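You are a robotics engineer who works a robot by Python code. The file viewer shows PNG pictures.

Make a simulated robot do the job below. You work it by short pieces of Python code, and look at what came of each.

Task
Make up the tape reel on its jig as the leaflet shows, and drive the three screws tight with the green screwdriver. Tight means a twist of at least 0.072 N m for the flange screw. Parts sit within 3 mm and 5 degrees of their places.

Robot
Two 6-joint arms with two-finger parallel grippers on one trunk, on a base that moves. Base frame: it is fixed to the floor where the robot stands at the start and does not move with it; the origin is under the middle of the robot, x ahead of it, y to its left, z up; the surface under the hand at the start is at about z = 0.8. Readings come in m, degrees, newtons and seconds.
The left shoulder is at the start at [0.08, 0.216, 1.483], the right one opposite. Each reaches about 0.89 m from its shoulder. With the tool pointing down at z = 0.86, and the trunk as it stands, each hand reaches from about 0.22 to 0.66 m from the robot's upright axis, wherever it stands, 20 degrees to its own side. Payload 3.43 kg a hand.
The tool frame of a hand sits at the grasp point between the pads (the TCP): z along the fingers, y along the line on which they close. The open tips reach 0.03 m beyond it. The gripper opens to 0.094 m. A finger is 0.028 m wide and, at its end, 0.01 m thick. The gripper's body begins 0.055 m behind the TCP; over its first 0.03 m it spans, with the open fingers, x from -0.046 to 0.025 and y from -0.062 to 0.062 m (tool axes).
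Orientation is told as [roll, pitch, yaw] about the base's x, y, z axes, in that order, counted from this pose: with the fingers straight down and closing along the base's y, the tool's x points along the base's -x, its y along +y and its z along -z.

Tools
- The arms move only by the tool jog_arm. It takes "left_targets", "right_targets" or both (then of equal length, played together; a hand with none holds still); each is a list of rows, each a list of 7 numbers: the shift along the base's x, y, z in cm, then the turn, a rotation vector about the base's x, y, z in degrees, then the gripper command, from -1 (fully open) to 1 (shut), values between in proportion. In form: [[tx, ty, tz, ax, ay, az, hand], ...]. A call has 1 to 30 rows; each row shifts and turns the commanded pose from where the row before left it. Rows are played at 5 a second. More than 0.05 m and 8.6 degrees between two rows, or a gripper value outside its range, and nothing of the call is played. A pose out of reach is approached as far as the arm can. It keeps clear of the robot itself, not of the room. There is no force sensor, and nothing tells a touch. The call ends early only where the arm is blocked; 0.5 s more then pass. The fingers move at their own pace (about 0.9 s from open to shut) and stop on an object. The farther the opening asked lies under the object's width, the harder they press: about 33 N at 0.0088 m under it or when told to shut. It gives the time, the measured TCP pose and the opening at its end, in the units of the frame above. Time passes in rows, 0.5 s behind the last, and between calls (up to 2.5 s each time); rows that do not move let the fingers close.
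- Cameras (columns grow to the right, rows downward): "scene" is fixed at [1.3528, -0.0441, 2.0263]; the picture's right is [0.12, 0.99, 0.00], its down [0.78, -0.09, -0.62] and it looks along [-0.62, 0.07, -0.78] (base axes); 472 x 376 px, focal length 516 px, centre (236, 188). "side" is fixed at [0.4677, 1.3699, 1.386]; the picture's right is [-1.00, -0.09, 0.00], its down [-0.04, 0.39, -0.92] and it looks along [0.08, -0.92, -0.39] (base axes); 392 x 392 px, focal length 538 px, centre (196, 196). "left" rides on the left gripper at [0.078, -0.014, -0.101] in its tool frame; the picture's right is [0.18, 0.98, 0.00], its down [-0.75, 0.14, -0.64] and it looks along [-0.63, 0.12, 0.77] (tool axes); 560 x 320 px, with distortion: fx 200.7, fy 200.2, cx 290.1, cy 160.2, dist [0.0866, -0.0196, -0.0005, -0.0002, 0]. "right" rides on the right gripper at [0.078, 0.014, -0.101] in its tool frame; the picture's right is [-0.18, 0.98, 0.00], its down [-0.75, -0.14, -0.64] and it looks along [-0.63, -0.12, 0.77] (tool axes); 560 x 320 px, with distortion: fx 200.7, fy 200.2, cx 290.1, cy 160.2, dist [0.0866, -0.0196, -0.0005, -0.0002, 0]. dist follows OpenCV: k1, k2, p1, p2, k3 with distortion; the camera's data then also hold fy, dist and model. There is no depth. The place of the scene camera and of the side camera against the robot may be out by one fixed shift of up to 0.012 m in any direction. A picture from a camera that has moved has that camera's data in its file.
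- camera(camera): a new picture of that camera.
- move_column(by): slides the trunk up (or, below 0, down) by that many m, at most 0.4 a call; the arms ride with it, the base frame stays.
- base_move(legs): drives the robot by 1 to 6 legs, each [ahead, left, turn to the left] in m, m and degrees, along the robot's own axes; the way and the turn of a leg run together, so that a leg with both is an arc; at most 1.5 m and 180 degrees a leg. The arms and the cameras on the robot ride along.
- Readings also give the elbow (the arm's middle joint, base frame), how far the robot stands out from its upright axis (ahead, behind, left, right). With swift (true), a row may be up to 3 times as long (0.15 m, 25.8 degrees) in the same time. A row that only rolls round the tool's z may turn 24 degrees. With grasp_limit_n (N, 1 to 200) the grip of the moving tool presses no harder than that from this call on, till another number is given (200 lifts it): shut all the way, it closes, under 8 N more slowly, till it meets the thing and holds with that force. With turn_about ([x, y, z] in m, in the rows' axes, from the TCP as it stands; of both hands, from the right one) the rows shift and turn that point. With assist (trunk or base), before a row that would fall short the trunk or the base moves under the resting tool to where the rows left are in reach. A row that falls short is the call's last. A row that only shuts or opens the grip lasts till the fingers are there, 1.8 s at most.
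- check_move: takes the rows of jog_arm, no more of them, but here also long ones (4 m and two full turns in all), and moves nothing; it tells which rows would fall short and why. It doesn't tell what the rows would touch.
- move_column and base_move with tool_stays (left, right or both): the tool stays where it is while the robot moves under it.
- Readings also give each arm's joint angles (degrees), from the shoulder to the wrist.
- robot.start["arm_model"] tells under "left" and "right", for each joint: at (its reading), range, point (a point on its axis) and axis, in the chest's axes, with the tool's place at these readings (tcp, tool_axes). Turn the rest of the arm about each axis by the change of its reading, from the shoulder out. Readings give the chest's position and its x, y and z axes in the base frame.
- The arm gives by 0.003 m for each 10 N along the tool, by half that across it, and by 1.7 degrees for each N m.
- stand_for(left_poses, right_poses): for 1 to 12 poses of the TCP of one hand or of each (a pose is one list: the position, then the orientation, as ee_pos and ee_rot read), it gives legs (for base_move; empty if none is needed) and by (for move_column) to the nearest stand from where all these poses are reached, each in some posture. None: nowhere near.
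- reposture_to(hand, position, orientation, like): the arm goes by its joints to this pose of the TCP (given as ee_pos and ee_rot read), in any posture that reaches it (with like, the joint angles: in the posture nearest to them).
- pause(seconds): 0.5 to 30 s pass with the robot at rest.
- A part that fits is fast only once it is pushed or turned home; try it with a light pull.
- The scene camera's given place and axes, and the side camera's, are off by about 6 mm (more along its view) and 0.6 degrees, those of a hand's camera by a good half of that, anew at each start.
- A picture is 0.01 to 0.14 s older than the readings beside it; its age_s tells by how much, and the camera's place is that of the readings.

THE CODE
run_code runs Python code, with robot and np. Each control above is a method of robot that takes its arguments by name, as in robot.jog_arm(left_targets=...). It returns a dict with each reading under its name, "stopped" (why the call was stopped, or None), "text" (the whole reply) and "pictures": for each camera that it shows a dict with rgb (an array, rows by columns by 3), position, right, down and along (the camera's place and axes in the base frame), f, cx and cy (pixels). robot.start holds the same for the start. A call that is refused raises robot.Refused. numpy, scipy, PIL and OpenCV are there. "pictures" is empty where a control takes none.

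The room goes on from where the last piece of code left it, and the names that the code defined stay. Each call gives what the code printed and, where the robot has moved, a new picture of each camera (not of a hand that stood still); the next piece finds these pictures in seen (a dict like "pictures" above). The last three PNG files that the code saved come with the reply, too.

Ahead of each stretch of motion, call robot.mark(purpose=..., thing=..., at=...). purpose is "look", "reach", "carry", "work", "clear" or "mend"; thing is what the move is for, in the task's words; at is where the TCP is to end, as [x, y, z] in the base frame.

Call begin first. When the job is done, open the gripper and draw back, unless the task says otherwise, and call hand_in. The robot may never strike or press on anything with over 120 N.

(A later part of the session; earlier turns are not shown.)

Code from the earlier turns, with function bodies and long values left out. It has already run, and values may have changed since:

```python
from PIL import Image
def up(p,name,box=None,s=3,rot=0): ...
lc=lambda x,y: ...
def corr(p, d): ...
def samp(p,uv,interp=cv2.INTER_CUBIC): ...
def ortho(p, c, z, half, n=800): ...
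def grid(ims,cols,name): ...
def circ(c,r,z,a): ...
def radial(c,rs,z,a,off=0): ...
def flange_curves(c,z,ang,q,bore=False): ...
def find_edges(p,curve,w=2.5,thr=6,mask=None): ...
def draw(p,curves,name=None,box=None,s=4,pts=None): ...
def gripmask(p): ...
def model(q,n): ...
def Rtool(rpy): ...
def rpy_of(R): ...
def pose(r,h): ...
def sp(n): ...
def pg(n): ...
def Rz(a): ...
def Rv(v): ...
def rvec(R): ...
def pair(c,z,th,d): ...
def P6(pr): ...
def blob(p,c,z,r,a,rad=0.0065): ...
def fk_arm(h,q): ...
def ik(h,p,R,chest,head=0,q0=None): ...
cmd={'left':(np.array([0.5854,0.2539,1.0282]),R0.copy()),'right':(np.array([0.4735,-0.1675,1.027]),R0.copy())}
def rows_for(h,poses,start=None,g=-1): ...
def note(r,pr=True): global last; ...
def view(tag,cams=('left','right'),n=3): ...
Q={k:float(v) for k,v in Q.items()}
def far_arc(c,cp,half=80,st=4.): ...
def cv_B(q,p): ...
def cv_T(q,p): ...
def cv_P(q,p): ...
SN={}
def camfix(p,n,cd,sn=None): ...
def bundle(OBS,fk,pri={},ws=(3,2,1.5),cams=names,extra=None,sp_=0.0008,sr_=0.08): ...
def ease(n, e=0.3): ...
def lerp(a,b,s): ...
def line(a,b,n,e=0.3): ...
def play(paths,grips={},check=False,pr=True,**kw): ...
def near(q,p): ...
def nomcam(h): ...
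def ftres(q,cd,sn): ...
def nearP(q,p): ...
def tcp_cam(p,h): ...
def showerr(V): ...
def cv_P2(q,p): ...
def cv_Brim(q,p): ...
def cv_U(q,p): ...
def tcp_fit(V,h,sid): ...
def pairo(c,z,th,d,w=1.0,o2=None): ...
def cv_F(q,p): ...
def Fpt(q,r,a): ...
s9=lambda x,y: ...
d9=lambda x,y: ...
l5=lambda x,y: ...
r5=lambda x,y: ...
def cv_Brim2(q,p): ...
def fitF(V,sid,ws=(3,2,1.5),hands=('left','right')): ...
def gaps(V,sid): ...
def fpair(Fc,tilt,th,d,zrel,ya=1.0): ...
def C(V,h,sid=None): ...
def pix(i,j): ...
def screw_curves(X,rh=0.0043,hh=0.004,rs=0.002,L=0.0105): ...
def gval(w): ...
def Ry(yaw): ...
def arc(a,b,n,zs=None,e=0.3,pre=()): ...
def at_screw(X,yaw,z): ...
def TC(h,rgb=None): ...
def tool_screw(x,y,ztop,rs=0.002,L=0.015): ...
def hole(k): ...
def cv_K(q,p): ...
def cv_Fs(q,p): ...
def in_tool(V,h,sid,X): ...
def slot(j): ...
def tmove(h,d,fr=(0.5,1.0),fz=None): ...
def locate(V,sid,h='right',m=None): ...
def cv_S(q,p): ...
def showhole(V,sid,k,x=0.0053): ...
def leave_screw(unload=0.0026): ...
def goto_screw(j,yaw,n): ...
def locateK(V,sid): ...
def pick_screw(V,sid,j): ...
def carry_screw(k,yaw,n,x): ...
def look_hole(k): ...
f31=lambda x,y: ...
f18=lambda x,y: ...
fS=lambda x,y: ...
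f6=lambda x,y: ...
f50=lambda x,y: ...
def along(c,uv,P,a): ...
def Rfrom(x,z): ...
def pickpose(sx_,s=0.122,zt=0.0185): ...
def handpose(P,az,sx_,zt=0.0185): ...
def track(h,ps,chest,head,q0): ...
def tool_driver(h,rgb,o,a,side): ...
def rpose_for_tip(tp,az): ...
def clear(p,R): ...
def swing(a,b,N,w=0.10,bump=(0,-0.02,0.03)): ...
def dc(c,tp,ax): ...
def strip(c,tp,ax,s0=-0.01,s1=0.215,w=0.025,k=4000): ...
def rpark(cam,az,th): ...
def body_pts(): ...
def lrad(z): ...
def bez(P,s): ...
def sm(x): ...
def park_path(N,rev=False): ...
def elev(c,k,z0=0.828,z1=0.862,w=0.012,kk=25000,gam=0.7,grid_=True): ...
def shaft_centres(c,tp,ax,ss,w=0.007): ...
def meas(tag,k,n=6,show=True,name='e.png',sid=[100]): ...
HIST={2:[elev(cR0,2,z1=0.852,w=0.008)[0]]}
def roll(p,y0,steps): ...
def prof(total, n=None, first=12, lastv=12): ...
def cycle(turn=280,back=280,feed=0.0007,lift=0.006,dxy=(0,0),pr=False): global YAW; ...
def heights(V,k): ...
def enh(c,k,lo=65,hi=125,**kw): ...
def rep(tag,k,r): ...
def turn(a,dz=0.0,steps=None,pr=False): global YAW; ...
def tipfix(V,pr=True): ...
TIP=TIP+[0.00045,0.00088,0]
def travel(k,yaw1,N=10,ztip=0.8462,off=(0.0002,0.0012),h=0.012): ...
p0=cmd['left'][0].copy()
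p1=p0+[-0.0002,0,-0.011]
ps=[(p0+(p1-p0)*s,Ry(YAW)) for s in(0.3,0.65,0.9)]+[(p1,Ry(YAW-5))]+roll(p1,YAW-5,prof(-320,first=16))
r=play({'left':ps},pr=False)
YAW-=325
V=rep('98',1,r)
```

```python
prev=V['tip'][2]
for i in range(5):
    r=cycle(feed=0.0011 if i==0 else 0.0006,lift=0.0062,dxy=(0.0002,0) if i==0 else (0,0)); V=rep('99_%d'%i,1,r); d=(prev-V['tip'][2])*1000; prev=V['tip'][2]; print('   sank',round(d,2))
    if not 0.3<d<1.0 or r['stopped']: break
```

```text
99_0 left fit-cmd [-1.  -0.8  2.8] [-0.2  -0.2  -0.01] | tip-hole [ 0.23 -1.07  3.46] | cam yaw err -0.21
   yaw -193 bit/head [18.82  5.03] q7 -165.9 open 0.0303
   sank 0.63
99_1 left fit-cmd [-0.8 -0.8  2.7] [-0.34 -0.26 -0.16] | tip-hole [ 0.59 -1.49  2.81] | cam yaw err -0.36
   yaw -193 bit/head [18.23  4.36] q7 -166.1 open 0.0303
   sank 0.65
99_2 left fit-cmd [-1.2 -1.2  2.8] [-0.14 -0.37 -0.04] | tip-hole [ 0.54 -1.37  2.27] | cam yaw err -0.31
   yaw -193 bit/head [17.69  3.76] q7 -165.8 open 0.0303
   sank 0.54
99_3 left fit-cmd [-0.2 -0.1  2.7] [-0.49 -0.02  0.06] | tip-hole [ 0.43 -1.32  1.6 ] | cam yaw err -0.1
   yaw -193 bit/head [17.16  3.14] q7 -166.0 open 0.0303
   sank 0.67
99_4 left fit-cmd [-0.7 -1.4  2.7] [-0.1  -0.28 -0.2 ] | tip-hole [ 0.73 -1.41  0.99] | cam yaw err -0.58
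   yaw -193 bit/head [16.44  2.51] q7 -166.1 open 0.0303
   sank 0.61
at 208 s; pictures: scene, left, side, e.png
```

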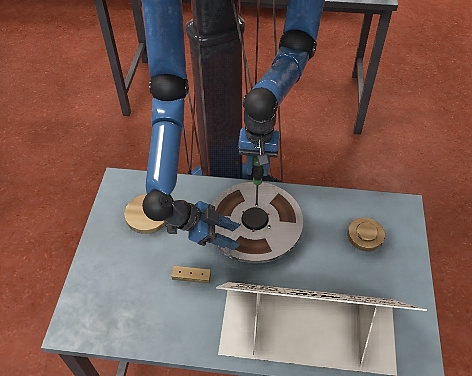

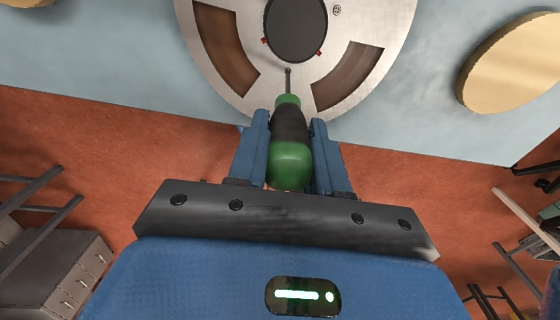

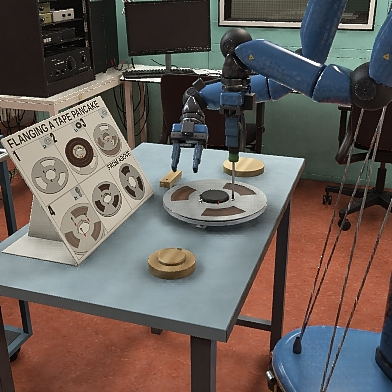

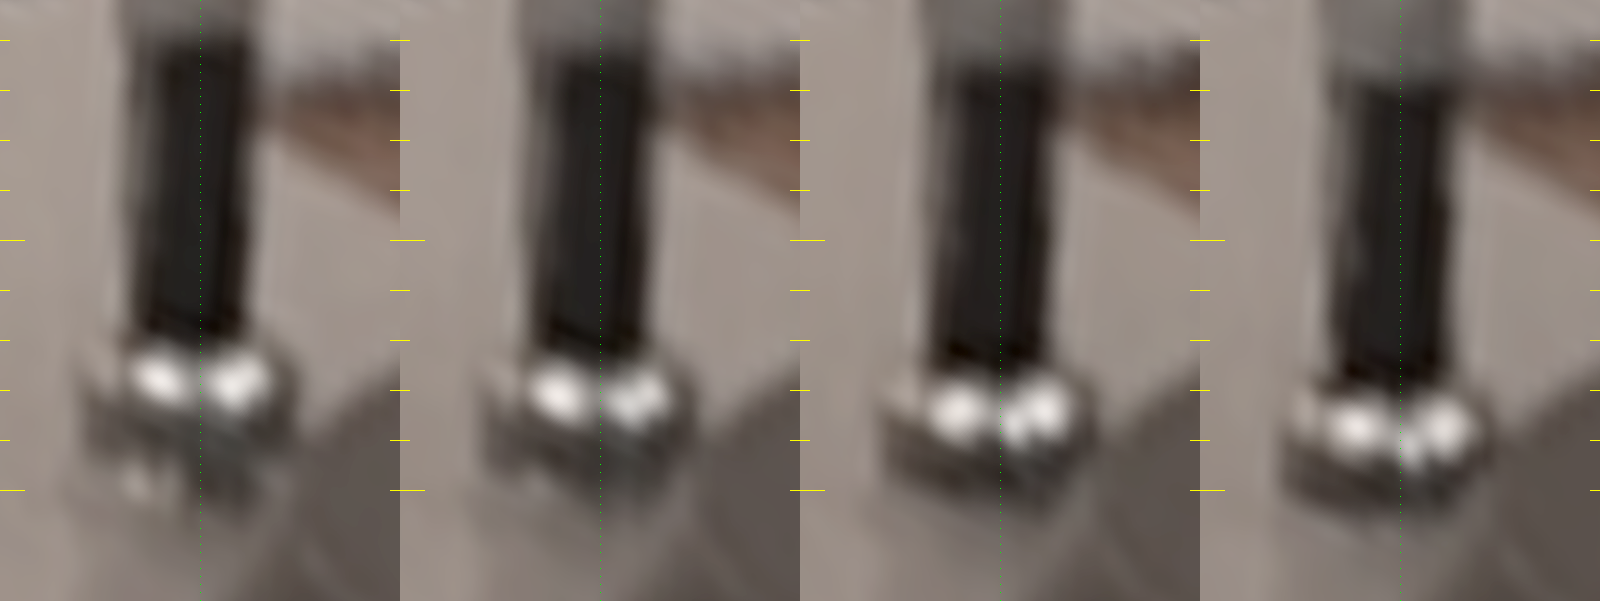

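```python
r=cycle(turn=90,back=190,feed=0.0009,lift=0.006,dxy=(0.0006,-0.0016)); V=rep('100',1,r); print(r['left_joint angles'],r['left_ee_rot'])
def sn(V): print({h:(np.round(SN[(h,V['sid'])][:3]*1000,1),np.degrees(SN[(h,V['sid'])][3:]).round(2)) for h in('left','right')})
sn(V)
```

```text
100 left fit-cmd [-0.6 -1.1  3.5] [0.25 0.36 0.13] | tip-hole [-0.11 -0.24  0.91] | cam yaw err -0.1
   yaw -93 bit/head [16.27  2.4 ] q7 -65.6 open 0.0303
[-47.2, 17.5, 0.0, 89.7, 0.1, -107.5, -65.6] [-0.3, 0.2, -93.1]
{'left': (array([-0.5,  0.2,  1. ]), array([-0.04,  0.03,  0.23])), 'right': (array([ 1.1,  0.6, -0.1]), array([-0.04, -0.11,  0.12]))}
at 212 s; pictures: scene, left, side, e.png
```

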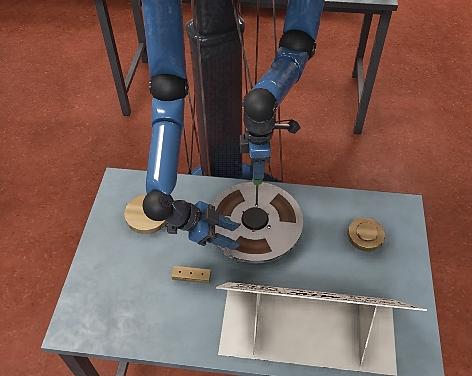

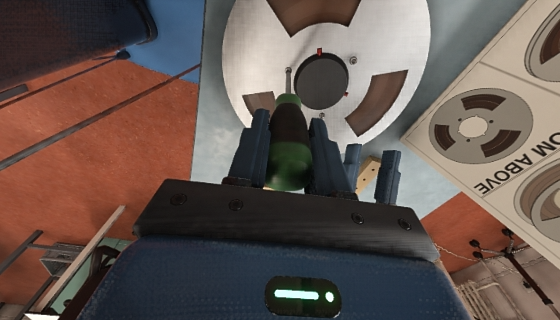

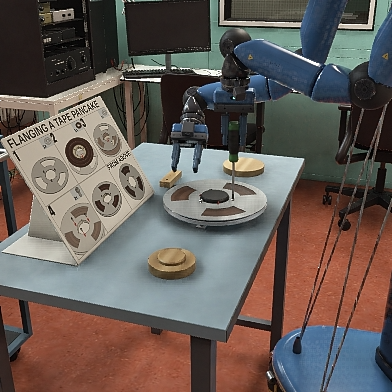

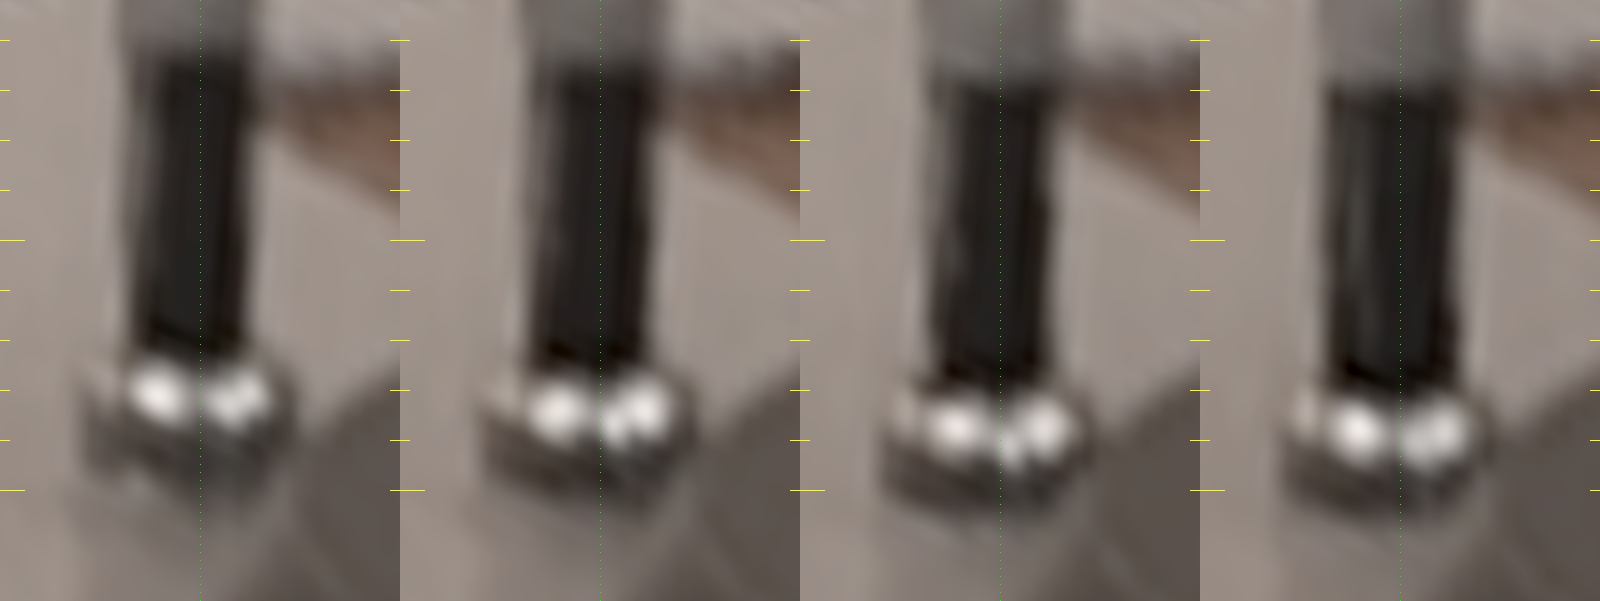

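```python
r=turn(30,steps=[-10,-12,-8]); V=rep('101',1,r); print(r['left_joint angles'],r['left_ee_rot']); sn(V)
```

```text
101 left fit-cmd [-0.9 -0.9  3.5] [0.4  0.04 0.11] | tip-hole [ 0.69 -0.02  0.87] | cam yaw err -0.16
   yaw -123 bit/head [16.19  2.37] q7 -95.6 open 0.0303
[-47.4, 17.4, 0.0, 89.8, -0.2, -107.4, -95.6] [-0.2, 0.2, -123.1]
{'left': (array([-0.6, -0.5,  0.8]), array([-0.02,  0.07,  0.27])), 'right': (array([ 1.1,  0.7, -0.1]), array([-0.03, -0.12,  0.12]))}
at 213 s; pictures: scene, left, side, e.png
```

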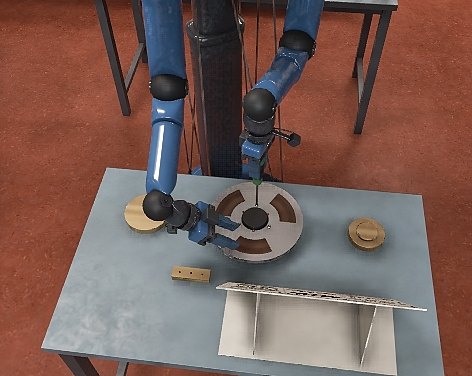

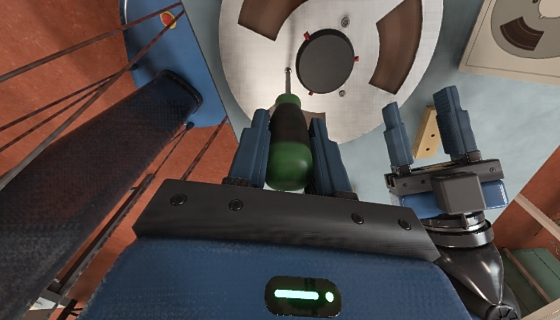

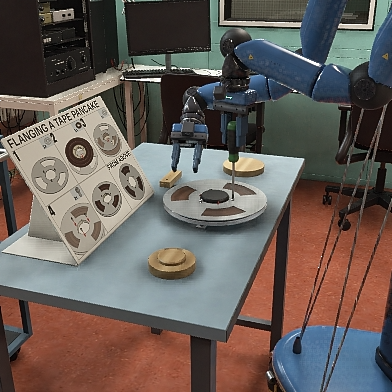

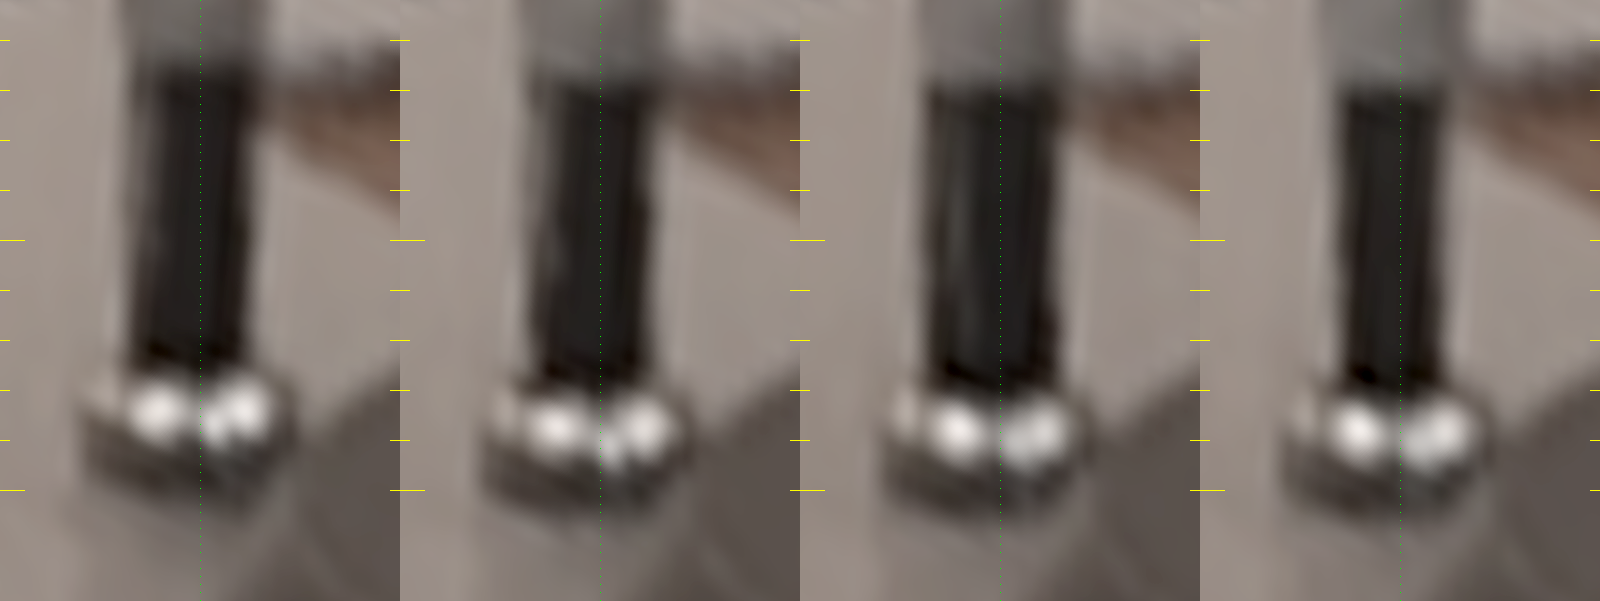

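```python
r=turn(30,steps=[-10,-12,-8]); V=rep('102',1,r); print(r['left_joint angles'],r['left_ee_rot']); sn(V)
```

```text
102 left fit-cmd [-1.  -0.8  3.3] [ 0.33 -0.17  0.25] | tip-hole [ 1.21 -0.63  0.73] | cam yaw err 0.06
   yaw -153 bit/head [16.15  2.37] q7 -125.4 open 0.0303
[-47.5, 17.3, 0.0, 89.9, -0.3, -107.3, -125.4] [-0.2, 0.3, -153.1]
{'left': (array([ 0.9,  0.8, -0.1]), array([ 0.07, -0.  ,  0.19])), 'right': (array([ 1.1,  0.6, -0.2]), array([-0.01, -0.1 ,  0.12]))}
at 214 s; pictures: scene, left, side, e.png
```

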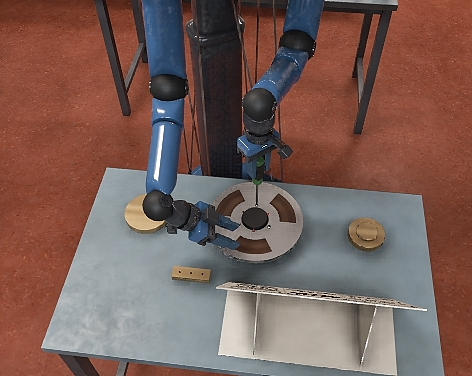

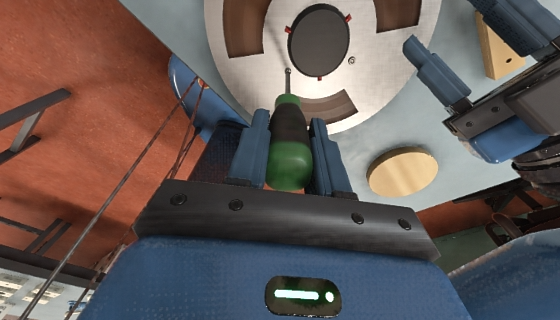

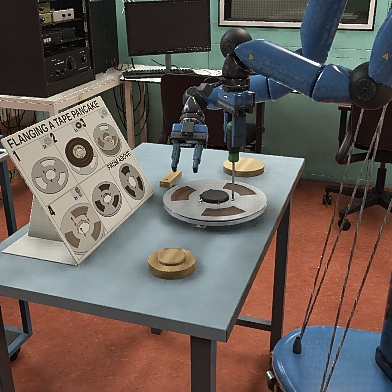

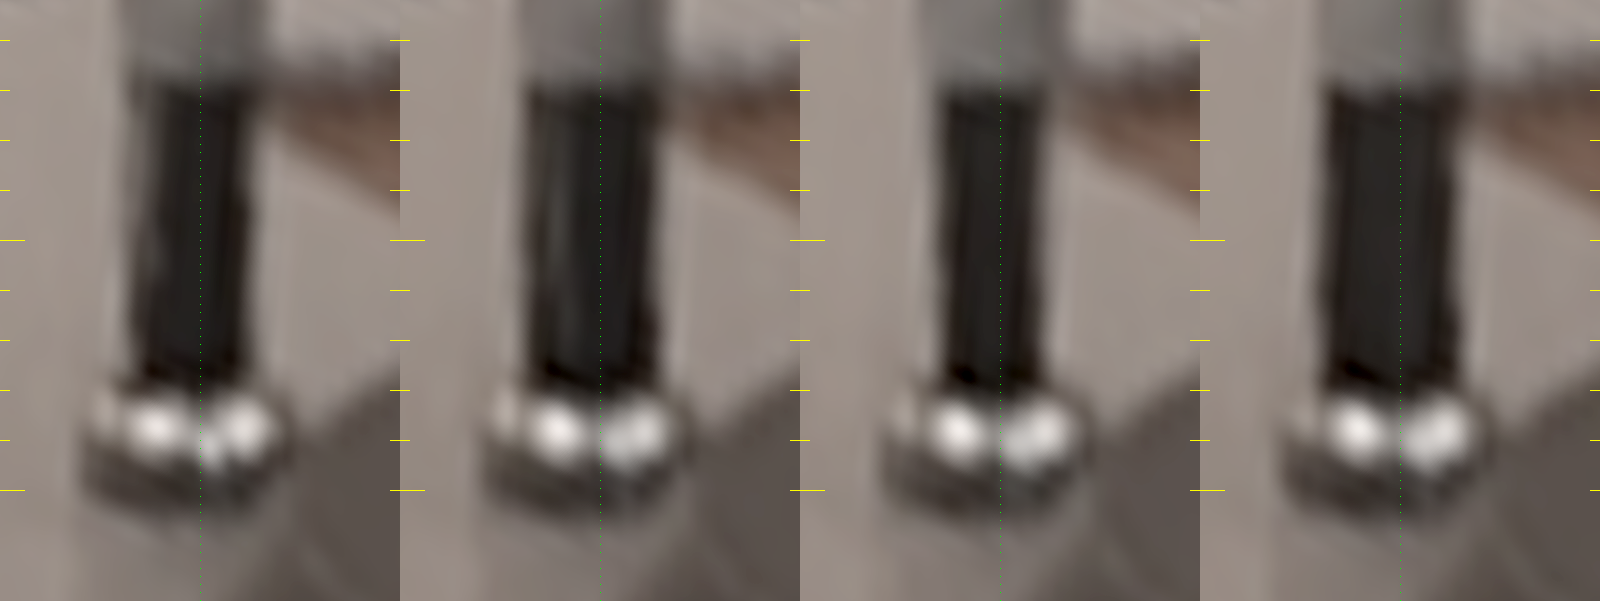

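```python
r=turn(25,dz=0.0015,steps=[-8,-10,-7]); V=rep('103',1,r); print(r['left_joint angles'],r['left_ee_rot']); sn(V)
```

```text
103 left fit-cmd [-0.7 -0.1  5.1] [ 0.01 -0.22  0.43] | tip-hole [ 1.34 -1.25  1.02] | cam yaw err 0.23
   yaw -178 bit/head [16.23  2.36] q7 -150.3 open 0.0303
[-47.2, 17.2, 0.0, 90.1, 0.1, -107.2, -150.3] [0.1, 0.1, -177.7]
{'left': (array([ 0.1, -0.5, -0.6]), array([0.06, 0.02, 0.19])), 'right': (array([ 1.1,  0.6, -0.2]), array([ 0.  , -0.09,  0.12]))}
at 215 s; pictures: scene, left, side, e.png
```

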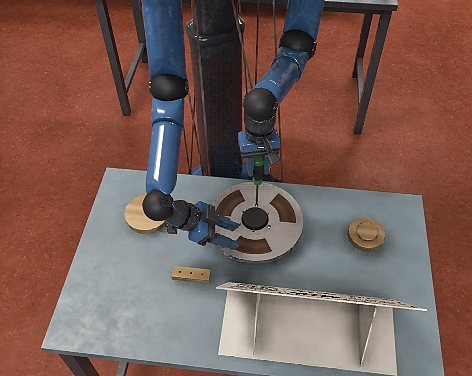

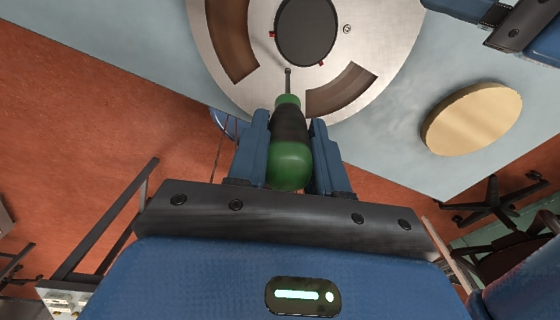

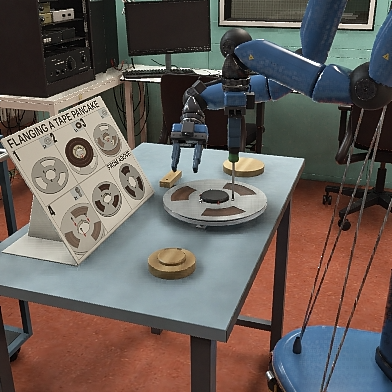

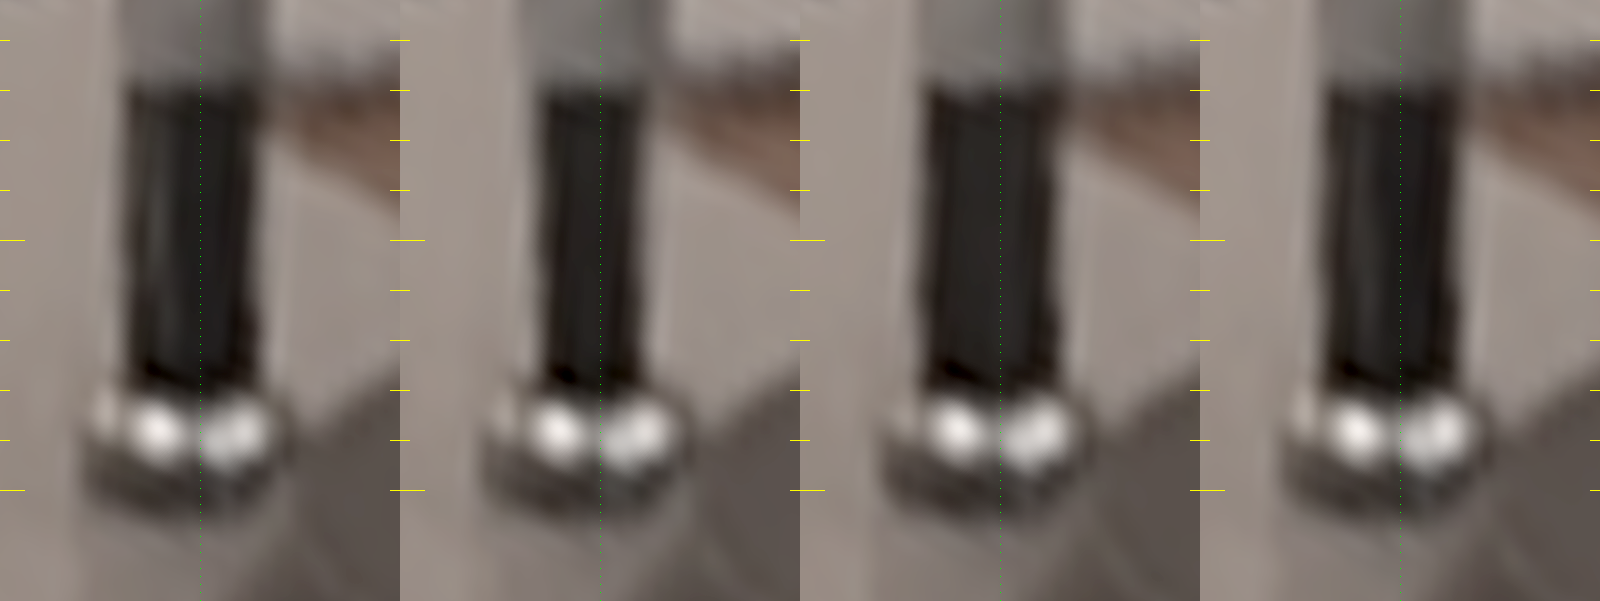

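```python
r=turn(0,steps=[3.5]); V=rep('104',1,r); print(r['left_joint angles'],r['left_ee_rot']); sn(V)
p=cmd['left'][0].copy()
r=play({'left':[(p+[0,0,0.0035],Ry(YAW)),(p+[0,0,0.0065],Ry(YAW))]},pr=False)
V=rep('105',1,r); print(r['left_joint angles'],r['left_ee_rot']); sn(V)
```

```text
104 left fit-cmd [-1.1 -0.4  5. ] [ 0.05 -0.36 -0.1 ] | tip-hole [ 1.4  -1.36  0.9 ] | cam yaw err -0.19
   yaw -174 bit/head [16.16  2.33] q7 -147.3 open 0.0302
[-47.3, 17.2, 0.0, 90.0, 0.0, -107.1, -147.3] [0.1, 0.2, -174.7]
{'left': (array([ 0.5, -0.2,  0.1]), array([ 0.05, -0.  ,  0.09])), 'right': (array([ 1.2,  0.7, -0.3]), array([-0.  , -0.09,  0.12]))}
105 left fit-cmd [-0.7 -0.5  1.7] [-0.02 -0.36  0.04] | tip-hole [ 1.87 -1.71  4.11] | cam yaw err -0.12
   yaw -174 bit/head [19.3   2.63] q7 -147.1 open 0.0303
[-47.3, 17.3, 0.0, 90.7, 0.0, -107.7, -147.1] [0.1, 0.2, -174.5]
{'left': (array([-1. ,  1.7,  0.5]), array([0.14, 0.07, 0.16])), 'right': (array([ 0.3,  1.2, -0.6]), array([-0.  ,  0.01,  0.12]))}
at 216 s; pictures: scene, left, side, e.png
```

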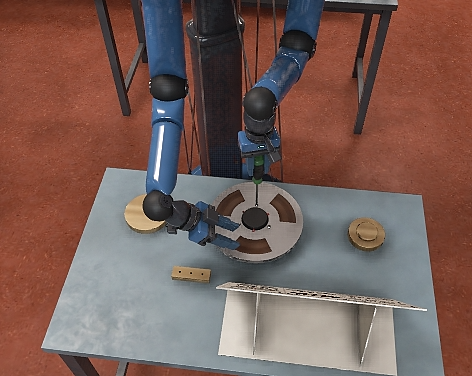

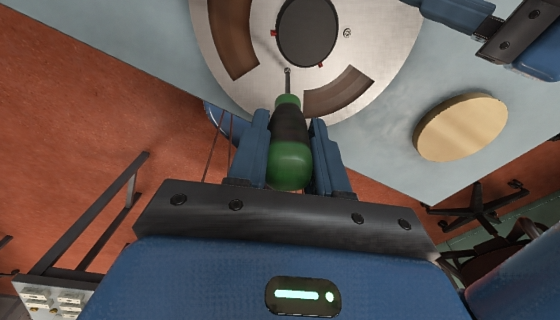

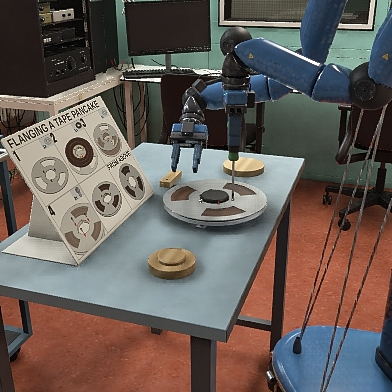

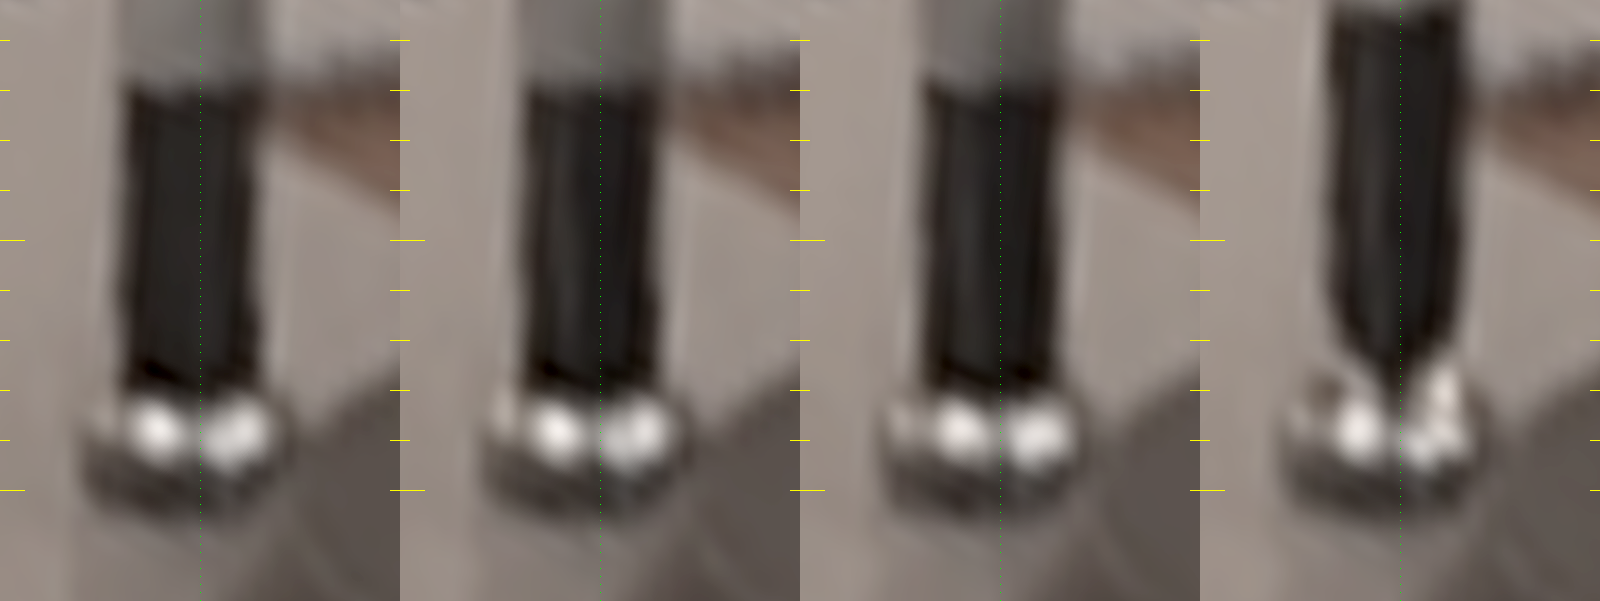

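```python
def travel2(k,yaw1,N,off,ztip=0.8462,h=0.012):
    a=cmd['left'][0].copy(); b=np.r_[hole(k)[:2]+off,ztip+TIP[2]-0.0010]; out=[]
    ys=np.r_[0,ease(N-1,0.12)]
    for s,y in zip(ease(N,0.1),ys):
        out.append((bez([a,a+[0,0,0.034],b+[0,0,h],b],s),Ry(YAW+(yaw1-YAW)*y)))
    return out
ps=travel2(0,138,16,(-0.0007,0.0012))
for p,R in ps[:5]+ps[-4:]: print((p-[0,0,TIP[2]-0.001]).round(4), round(np.linalg.norm(p[:2]-[Q['Fx'],Q['Fy']]),4))
c=play({'left':ps},check=True,swift=True)
if 'every row' in c['text']:
    robot.mark(purpose='carry',thing='green screwdriver',at=[float(v) for v in ps[-1][0]])
    r=play({'left':ps},swift=True); YAW=138.0
    V=meas('106',0); print(heights(V,0)); A,b,t=tipfix(V)
    up(V['left'],'l.png',(230,10,350,110),8)
    Image.fromarray(np.concatenate([elev(V['cR'],k,z1=0.852,w=0.008)[0] for k in(1,2,0)],1)).save('e.png')
```

```text
[0.4926 0.1043 0.838 ] 0.047
[0.494  0.1048 0.8434] 0.0457
[0.4974 0.1059 0.8484] 0.0428
[0.5024 0.1074 0.8522] 0.0386
[0.5086 0.1094 0.855 ] 0.0338
[0.5659 0.1275 0.8515] 0.044
[0.5693 0.1285 0.8492] 0.047
[0.5707 0.129  0.847 ] 0.0483
[0.5709 0.129  0.8462] 0.0484
every row is in reach {'left_targets': (np.float64(0.85), np.float64(23.67))}
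t 220.0 stopped None chest [0.0855, 0.0843, 1.4932] base [0.0837, 0.0827, 20.1]
left [0.5716 0.1264 1.0244] [0.2, 0.0, 137.8] open 0.0302 err mm [ 0.7 -2.6  0.6] [-0.1  0.1 -0.2] [-40.9, 27.8, 0.0, 76.2, 0.2, -104.0, 158.9]
right [0.6227 0.0069 0.9019] [0.1, -51.2, 84.9] open 0.0465 err mm [0.6 1.  0.8] [ 0.2  0.  -0. ] [29.0, 6.6, 0.0, 70.8, 51.1, -85.2, -102.3]
106 left fit-cmd [-0.8 -0.8  1.4] [-0.2  -0.01 -0.02] | tip-hole [-1.62 -1.2  14.18] | cam yaw err -0.22
(np.float64(29.074758399405987), np.float64(6.865694769192743))
[0.51 0.86 0.  ] [-0.85 -1.03  1.1   1.12  1.15  1.17  1.22] [10.3  9.9  5.6  5.4  5.4  5.4  5.3]
[0.99 0.1  0.  ] [-0.23 -0.5  -0.18  0.25 -0.33 -1.38] [5.6 5.  6.6 5.9 3.5 3.7]
at 220 s; pictures: scene, left, side, l.png, e.png
```

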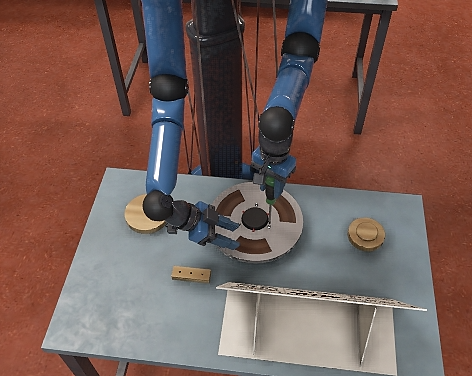

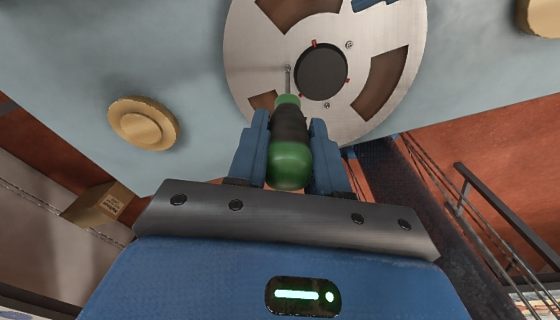

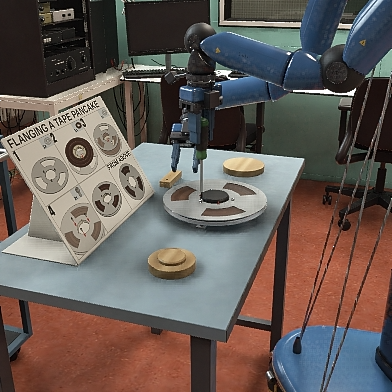

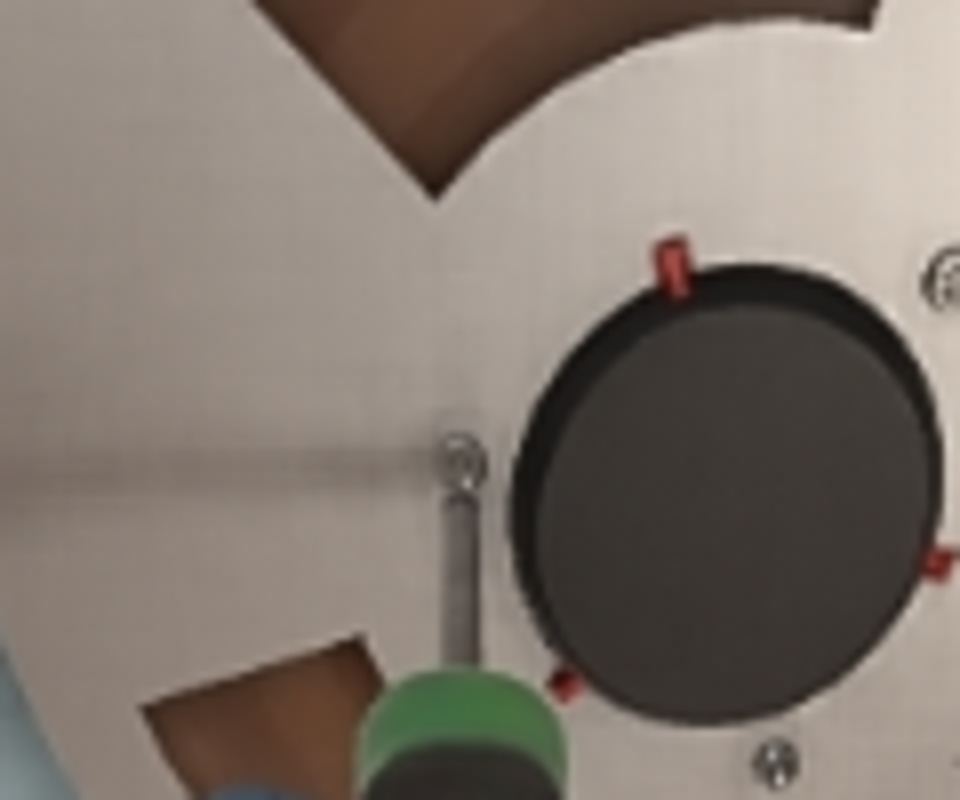

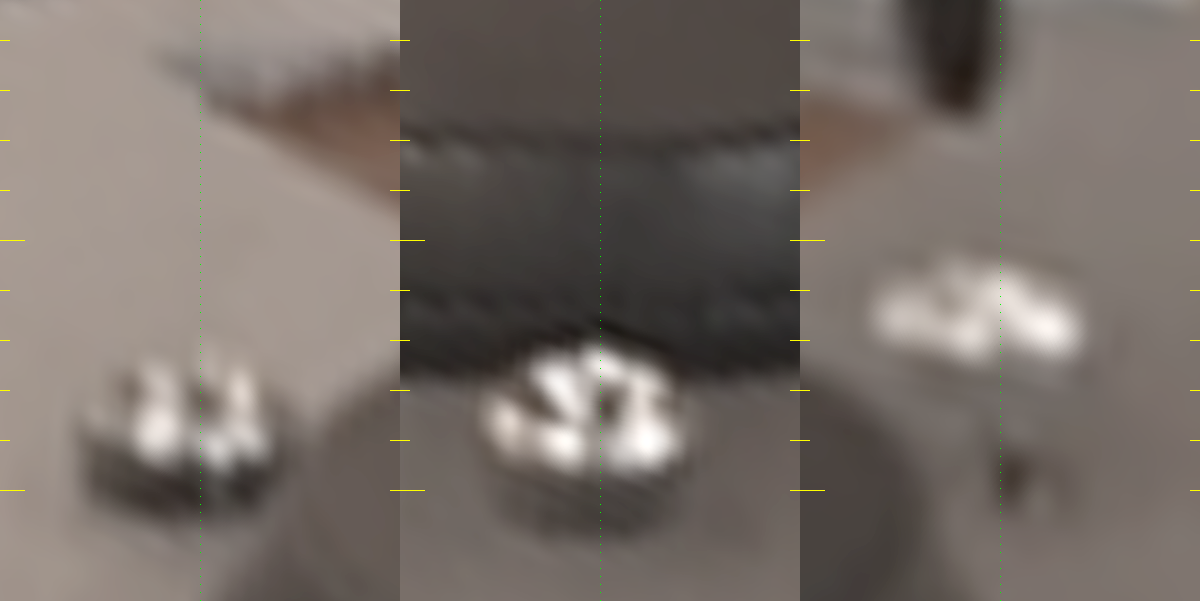

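```python
TIP=TIP+[-0.00124,-0.00093,0]
HIST[0]=[elev(V['cR'],0,z1=0.852,w=0.008)[0]]
p0=cmd['left'][0].copy(); d=np.array([0.0011,-0.0005,0]); p1=p0+d+[0,0,-0.0115]
robot.mark(purpose='work',thing='flange screw',at=[float(v) for v in p1])
ps=[(p0+d*a+[0,0,-0.0115*s],Ry(YAW)) for a,s in((0.8,0.25),(1,0.6),(1,0.88))]+[(p1,Ry(YAW-5))]+roll(p1,YAW-5,prof(-320,first=16))
r=play({'left':ps},pr=False); YAW-=325
V=rep('107',0,r); A,b,t=tipfix(V)
```

```text
107 left fit-cmd [-0.9  0.3  2.9] [-0.43 -0.23 -0.37] | tip-hole [-0.43 -0.06  4.15] | cam yaw err -0.52
   yaw -187 bit/head [19.68  5.85] q7 -166.6 open 0.0302
[-0.07  1.    0.  ] [-0.03 -0.83 -0.13 -0.05 -0.1   0.05  0.27] [6.  7.5 6.  5.9 6.  5.6 6.1]
[1.   0.09 0.  ] [0.72 0.2  0.15 0.02 0.27 0.15] [7.1 6.  6.2 6.  5.9 5.9]
at 224 s; pictures: scene, left, side, e.png
```

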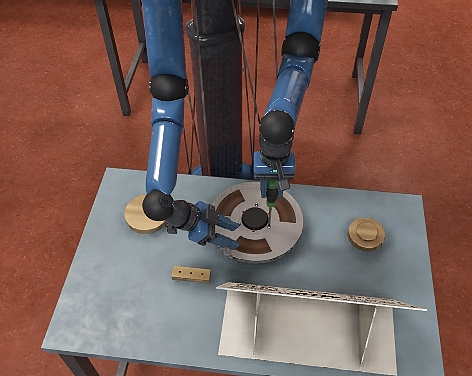

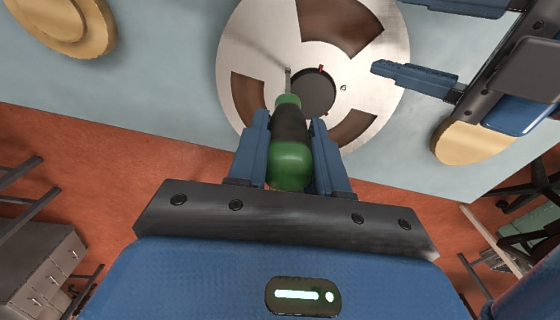

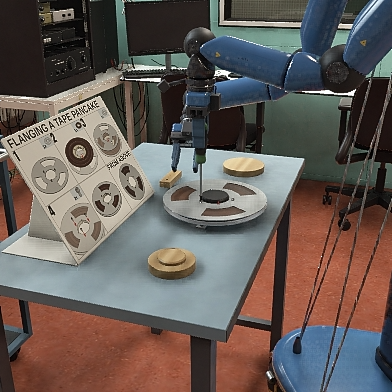

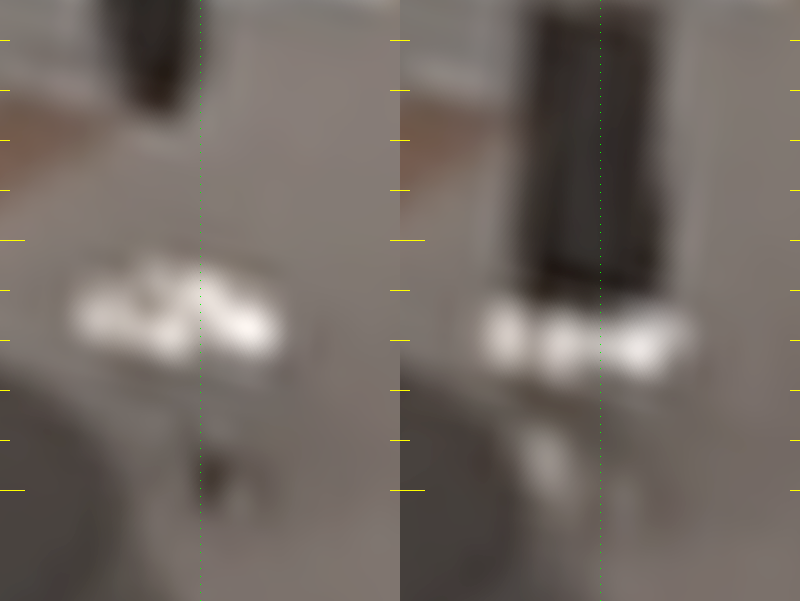

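```python
prev=V['tip'][2]
for i in range(5):
    r=cycle(feed=0.0006,lift=0.0062,dxy=(-0.0002,-0.0004) if i==0 else (0,0)); V=rep('108_%d'%i,0,r); d=(prev-V['tip'][2])*1000; prev=V['tip'][2]; print('   sank',round(d,2))
    if not 0.3<d<1.0 or r['stopped']: break
```

```text
108_0 left fit-cmd [-1.3 -0.1  2.9] [-0.18 -0.42 -0.11] | tip-hole [-0.46 -0.08  3.61] | cam yaw err -0.31
   yaw -187 bit/head [19.    5.24] q7 -166.2 open 0.0302
   sank 0.54
108_1 left fit-cmd [-1.8  0.3  2.9] [-0.24 -0.53 -0.17] | tip-hole [-0.61  0.07  2.97] | cam yaw err -0.33
   yaw -187 bit/head [18.36  4.71] q7 -166.2 open 0.0302
   sank 0.65
108_2 left fit-cmd [-0.9  0.6  2.8] [-0.34 -0.21 -0.  ] | tip-hole [-0.72  0.13  2.34] | cam yaw err -0.17
   yaw -187 bit/head [17.76  4.02] q7 -166.2 open 0.0302
   sank 0.63
108_3 left fit-cmd [-1.6  0.6  2.8] [-0.37 -0.53  0.03] | tip-hole [-0.38 -0.06  1.72] | cam yaw err -0.16
   yaw -187 bit/head [17.12  3.63] q7 -166.1 open 0.0302
   sank 0.62
108_4 left fit-cmd [-0.5 -0.4  2.8] [ 0.07 -0.02 -0.27] | tip-hole [-0.92  0.41  1.09] | cam yaw err -0.48
   yaw -187 bit/head [16.48  3.05] q7 -166.3 open 0.0302
   sank 0.63
at 256 s; pictures: scene, left, side, e.png
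```

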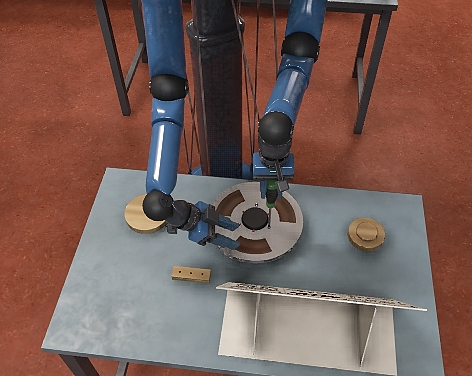

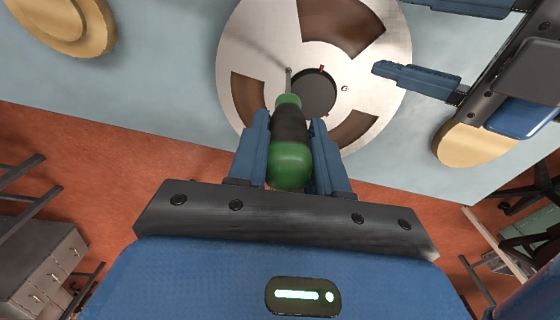

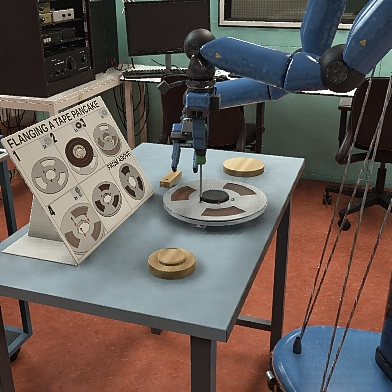

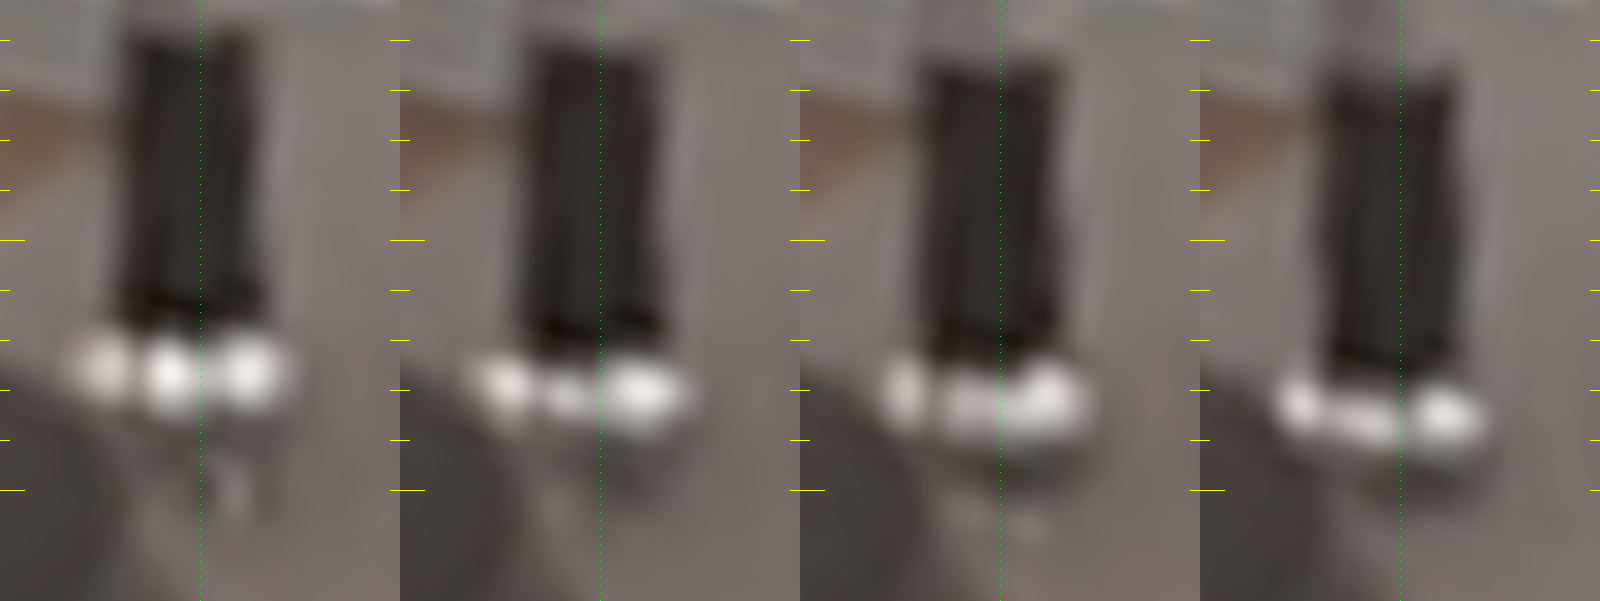

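```python
r=cycle(turn=130,back=280,feed=0.002,lift=0.006); V=rep('109',0,r); print(r['left_joint angles'],r['left_ee_rot']); sn(V)
```

```text
109 left fit-cmd [-0.3 -1.2  4.5] [0.06 0.21 0.35] | tip-hole [-0.28 -1.21  0.75] | cam yaw err 0.2
   yaw -37 bit/head [16.28  2.45] q7 -15.7 open 0.0302
[-41.0, 27.9, 0.0, 73.6, -0.1, -101.6, -15.7] [0.0, 0.1, -36.8]
{'left': (array([-0.1, -0.1,  0.6]), array([-0.06,  0.  ,  0.15])), 'right': (array([1.3, 0.7, 0.4]), array([-0.02, -0.04,  0.15]))}
at 261 s; pictures: scene, left, side, e.png
```

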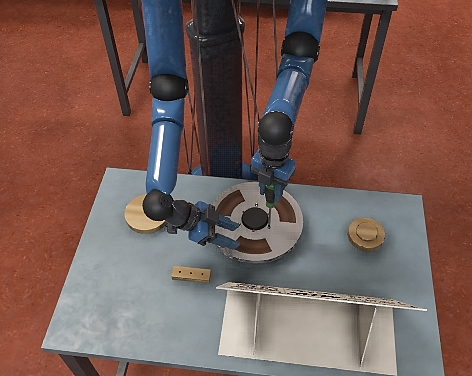

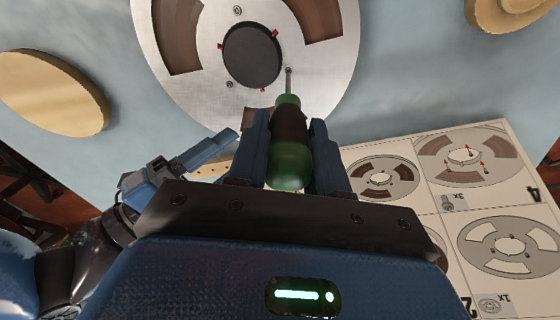

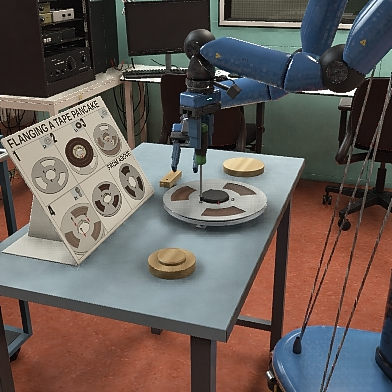

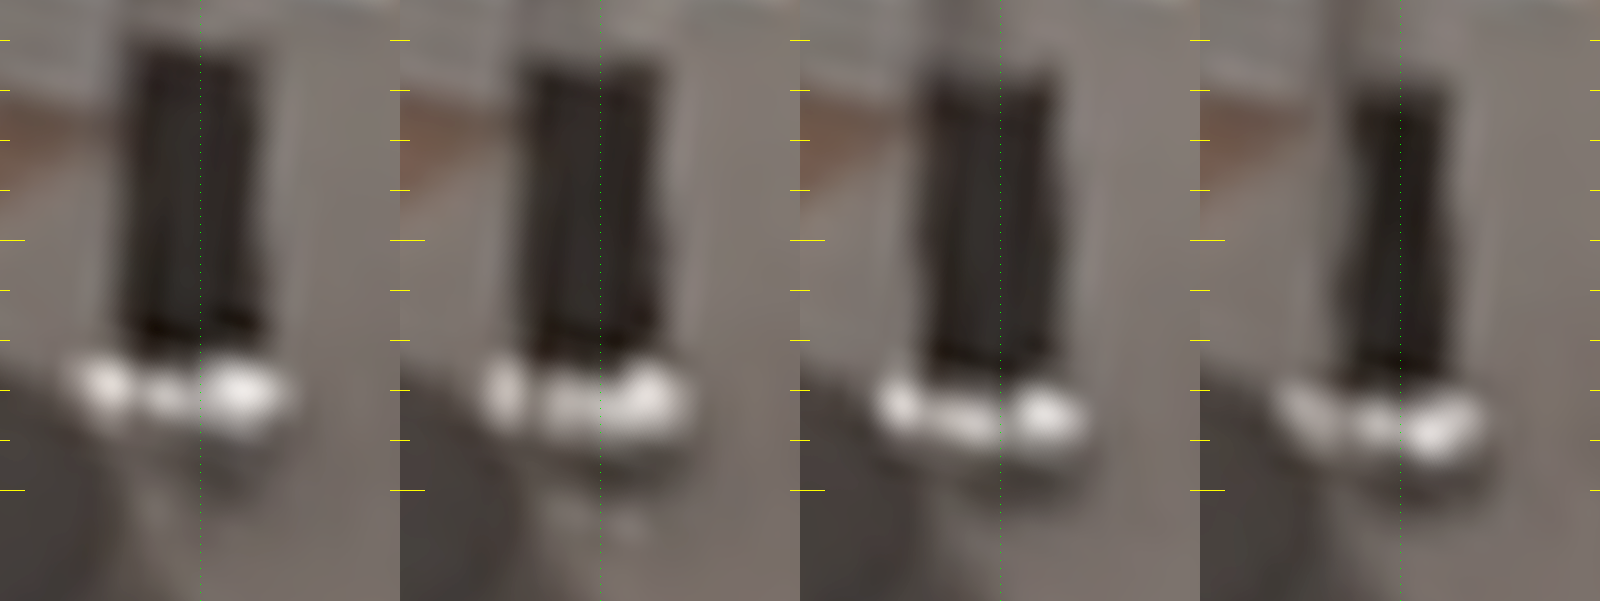

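```python
r=turn(35,dz=0.0005,steps=[-8,-14,-9,-4]); V=rep('110',0,r); print(r['left_joint angles'],r['left_ee_rot']); sn(V)
```

```text
110 left fit-cmd [-0.2 -1.2  5.1] [0.19 0.29 0.59] | tip-hole [-0.83 -1.02  0.95] | cam yaw err 0.32
   yaw -72 bit/head [16.35  2.41] q7 -50.6 open 0.0302
[-40.9, 28.1, 0.0, 73.1, 0.0, -101.5, -50.6] [-0.2, 0.2, -71.6]
{'left': (array([-0.5,  0.3, -0.6]), array([0.  , 0.08, 0.27])), 'right': (array([1.3, 0.6, 0.4]), array([-0.  , -0.04,  0.14]))}
at 262 s; pictures: scene, left, side, e.png
```

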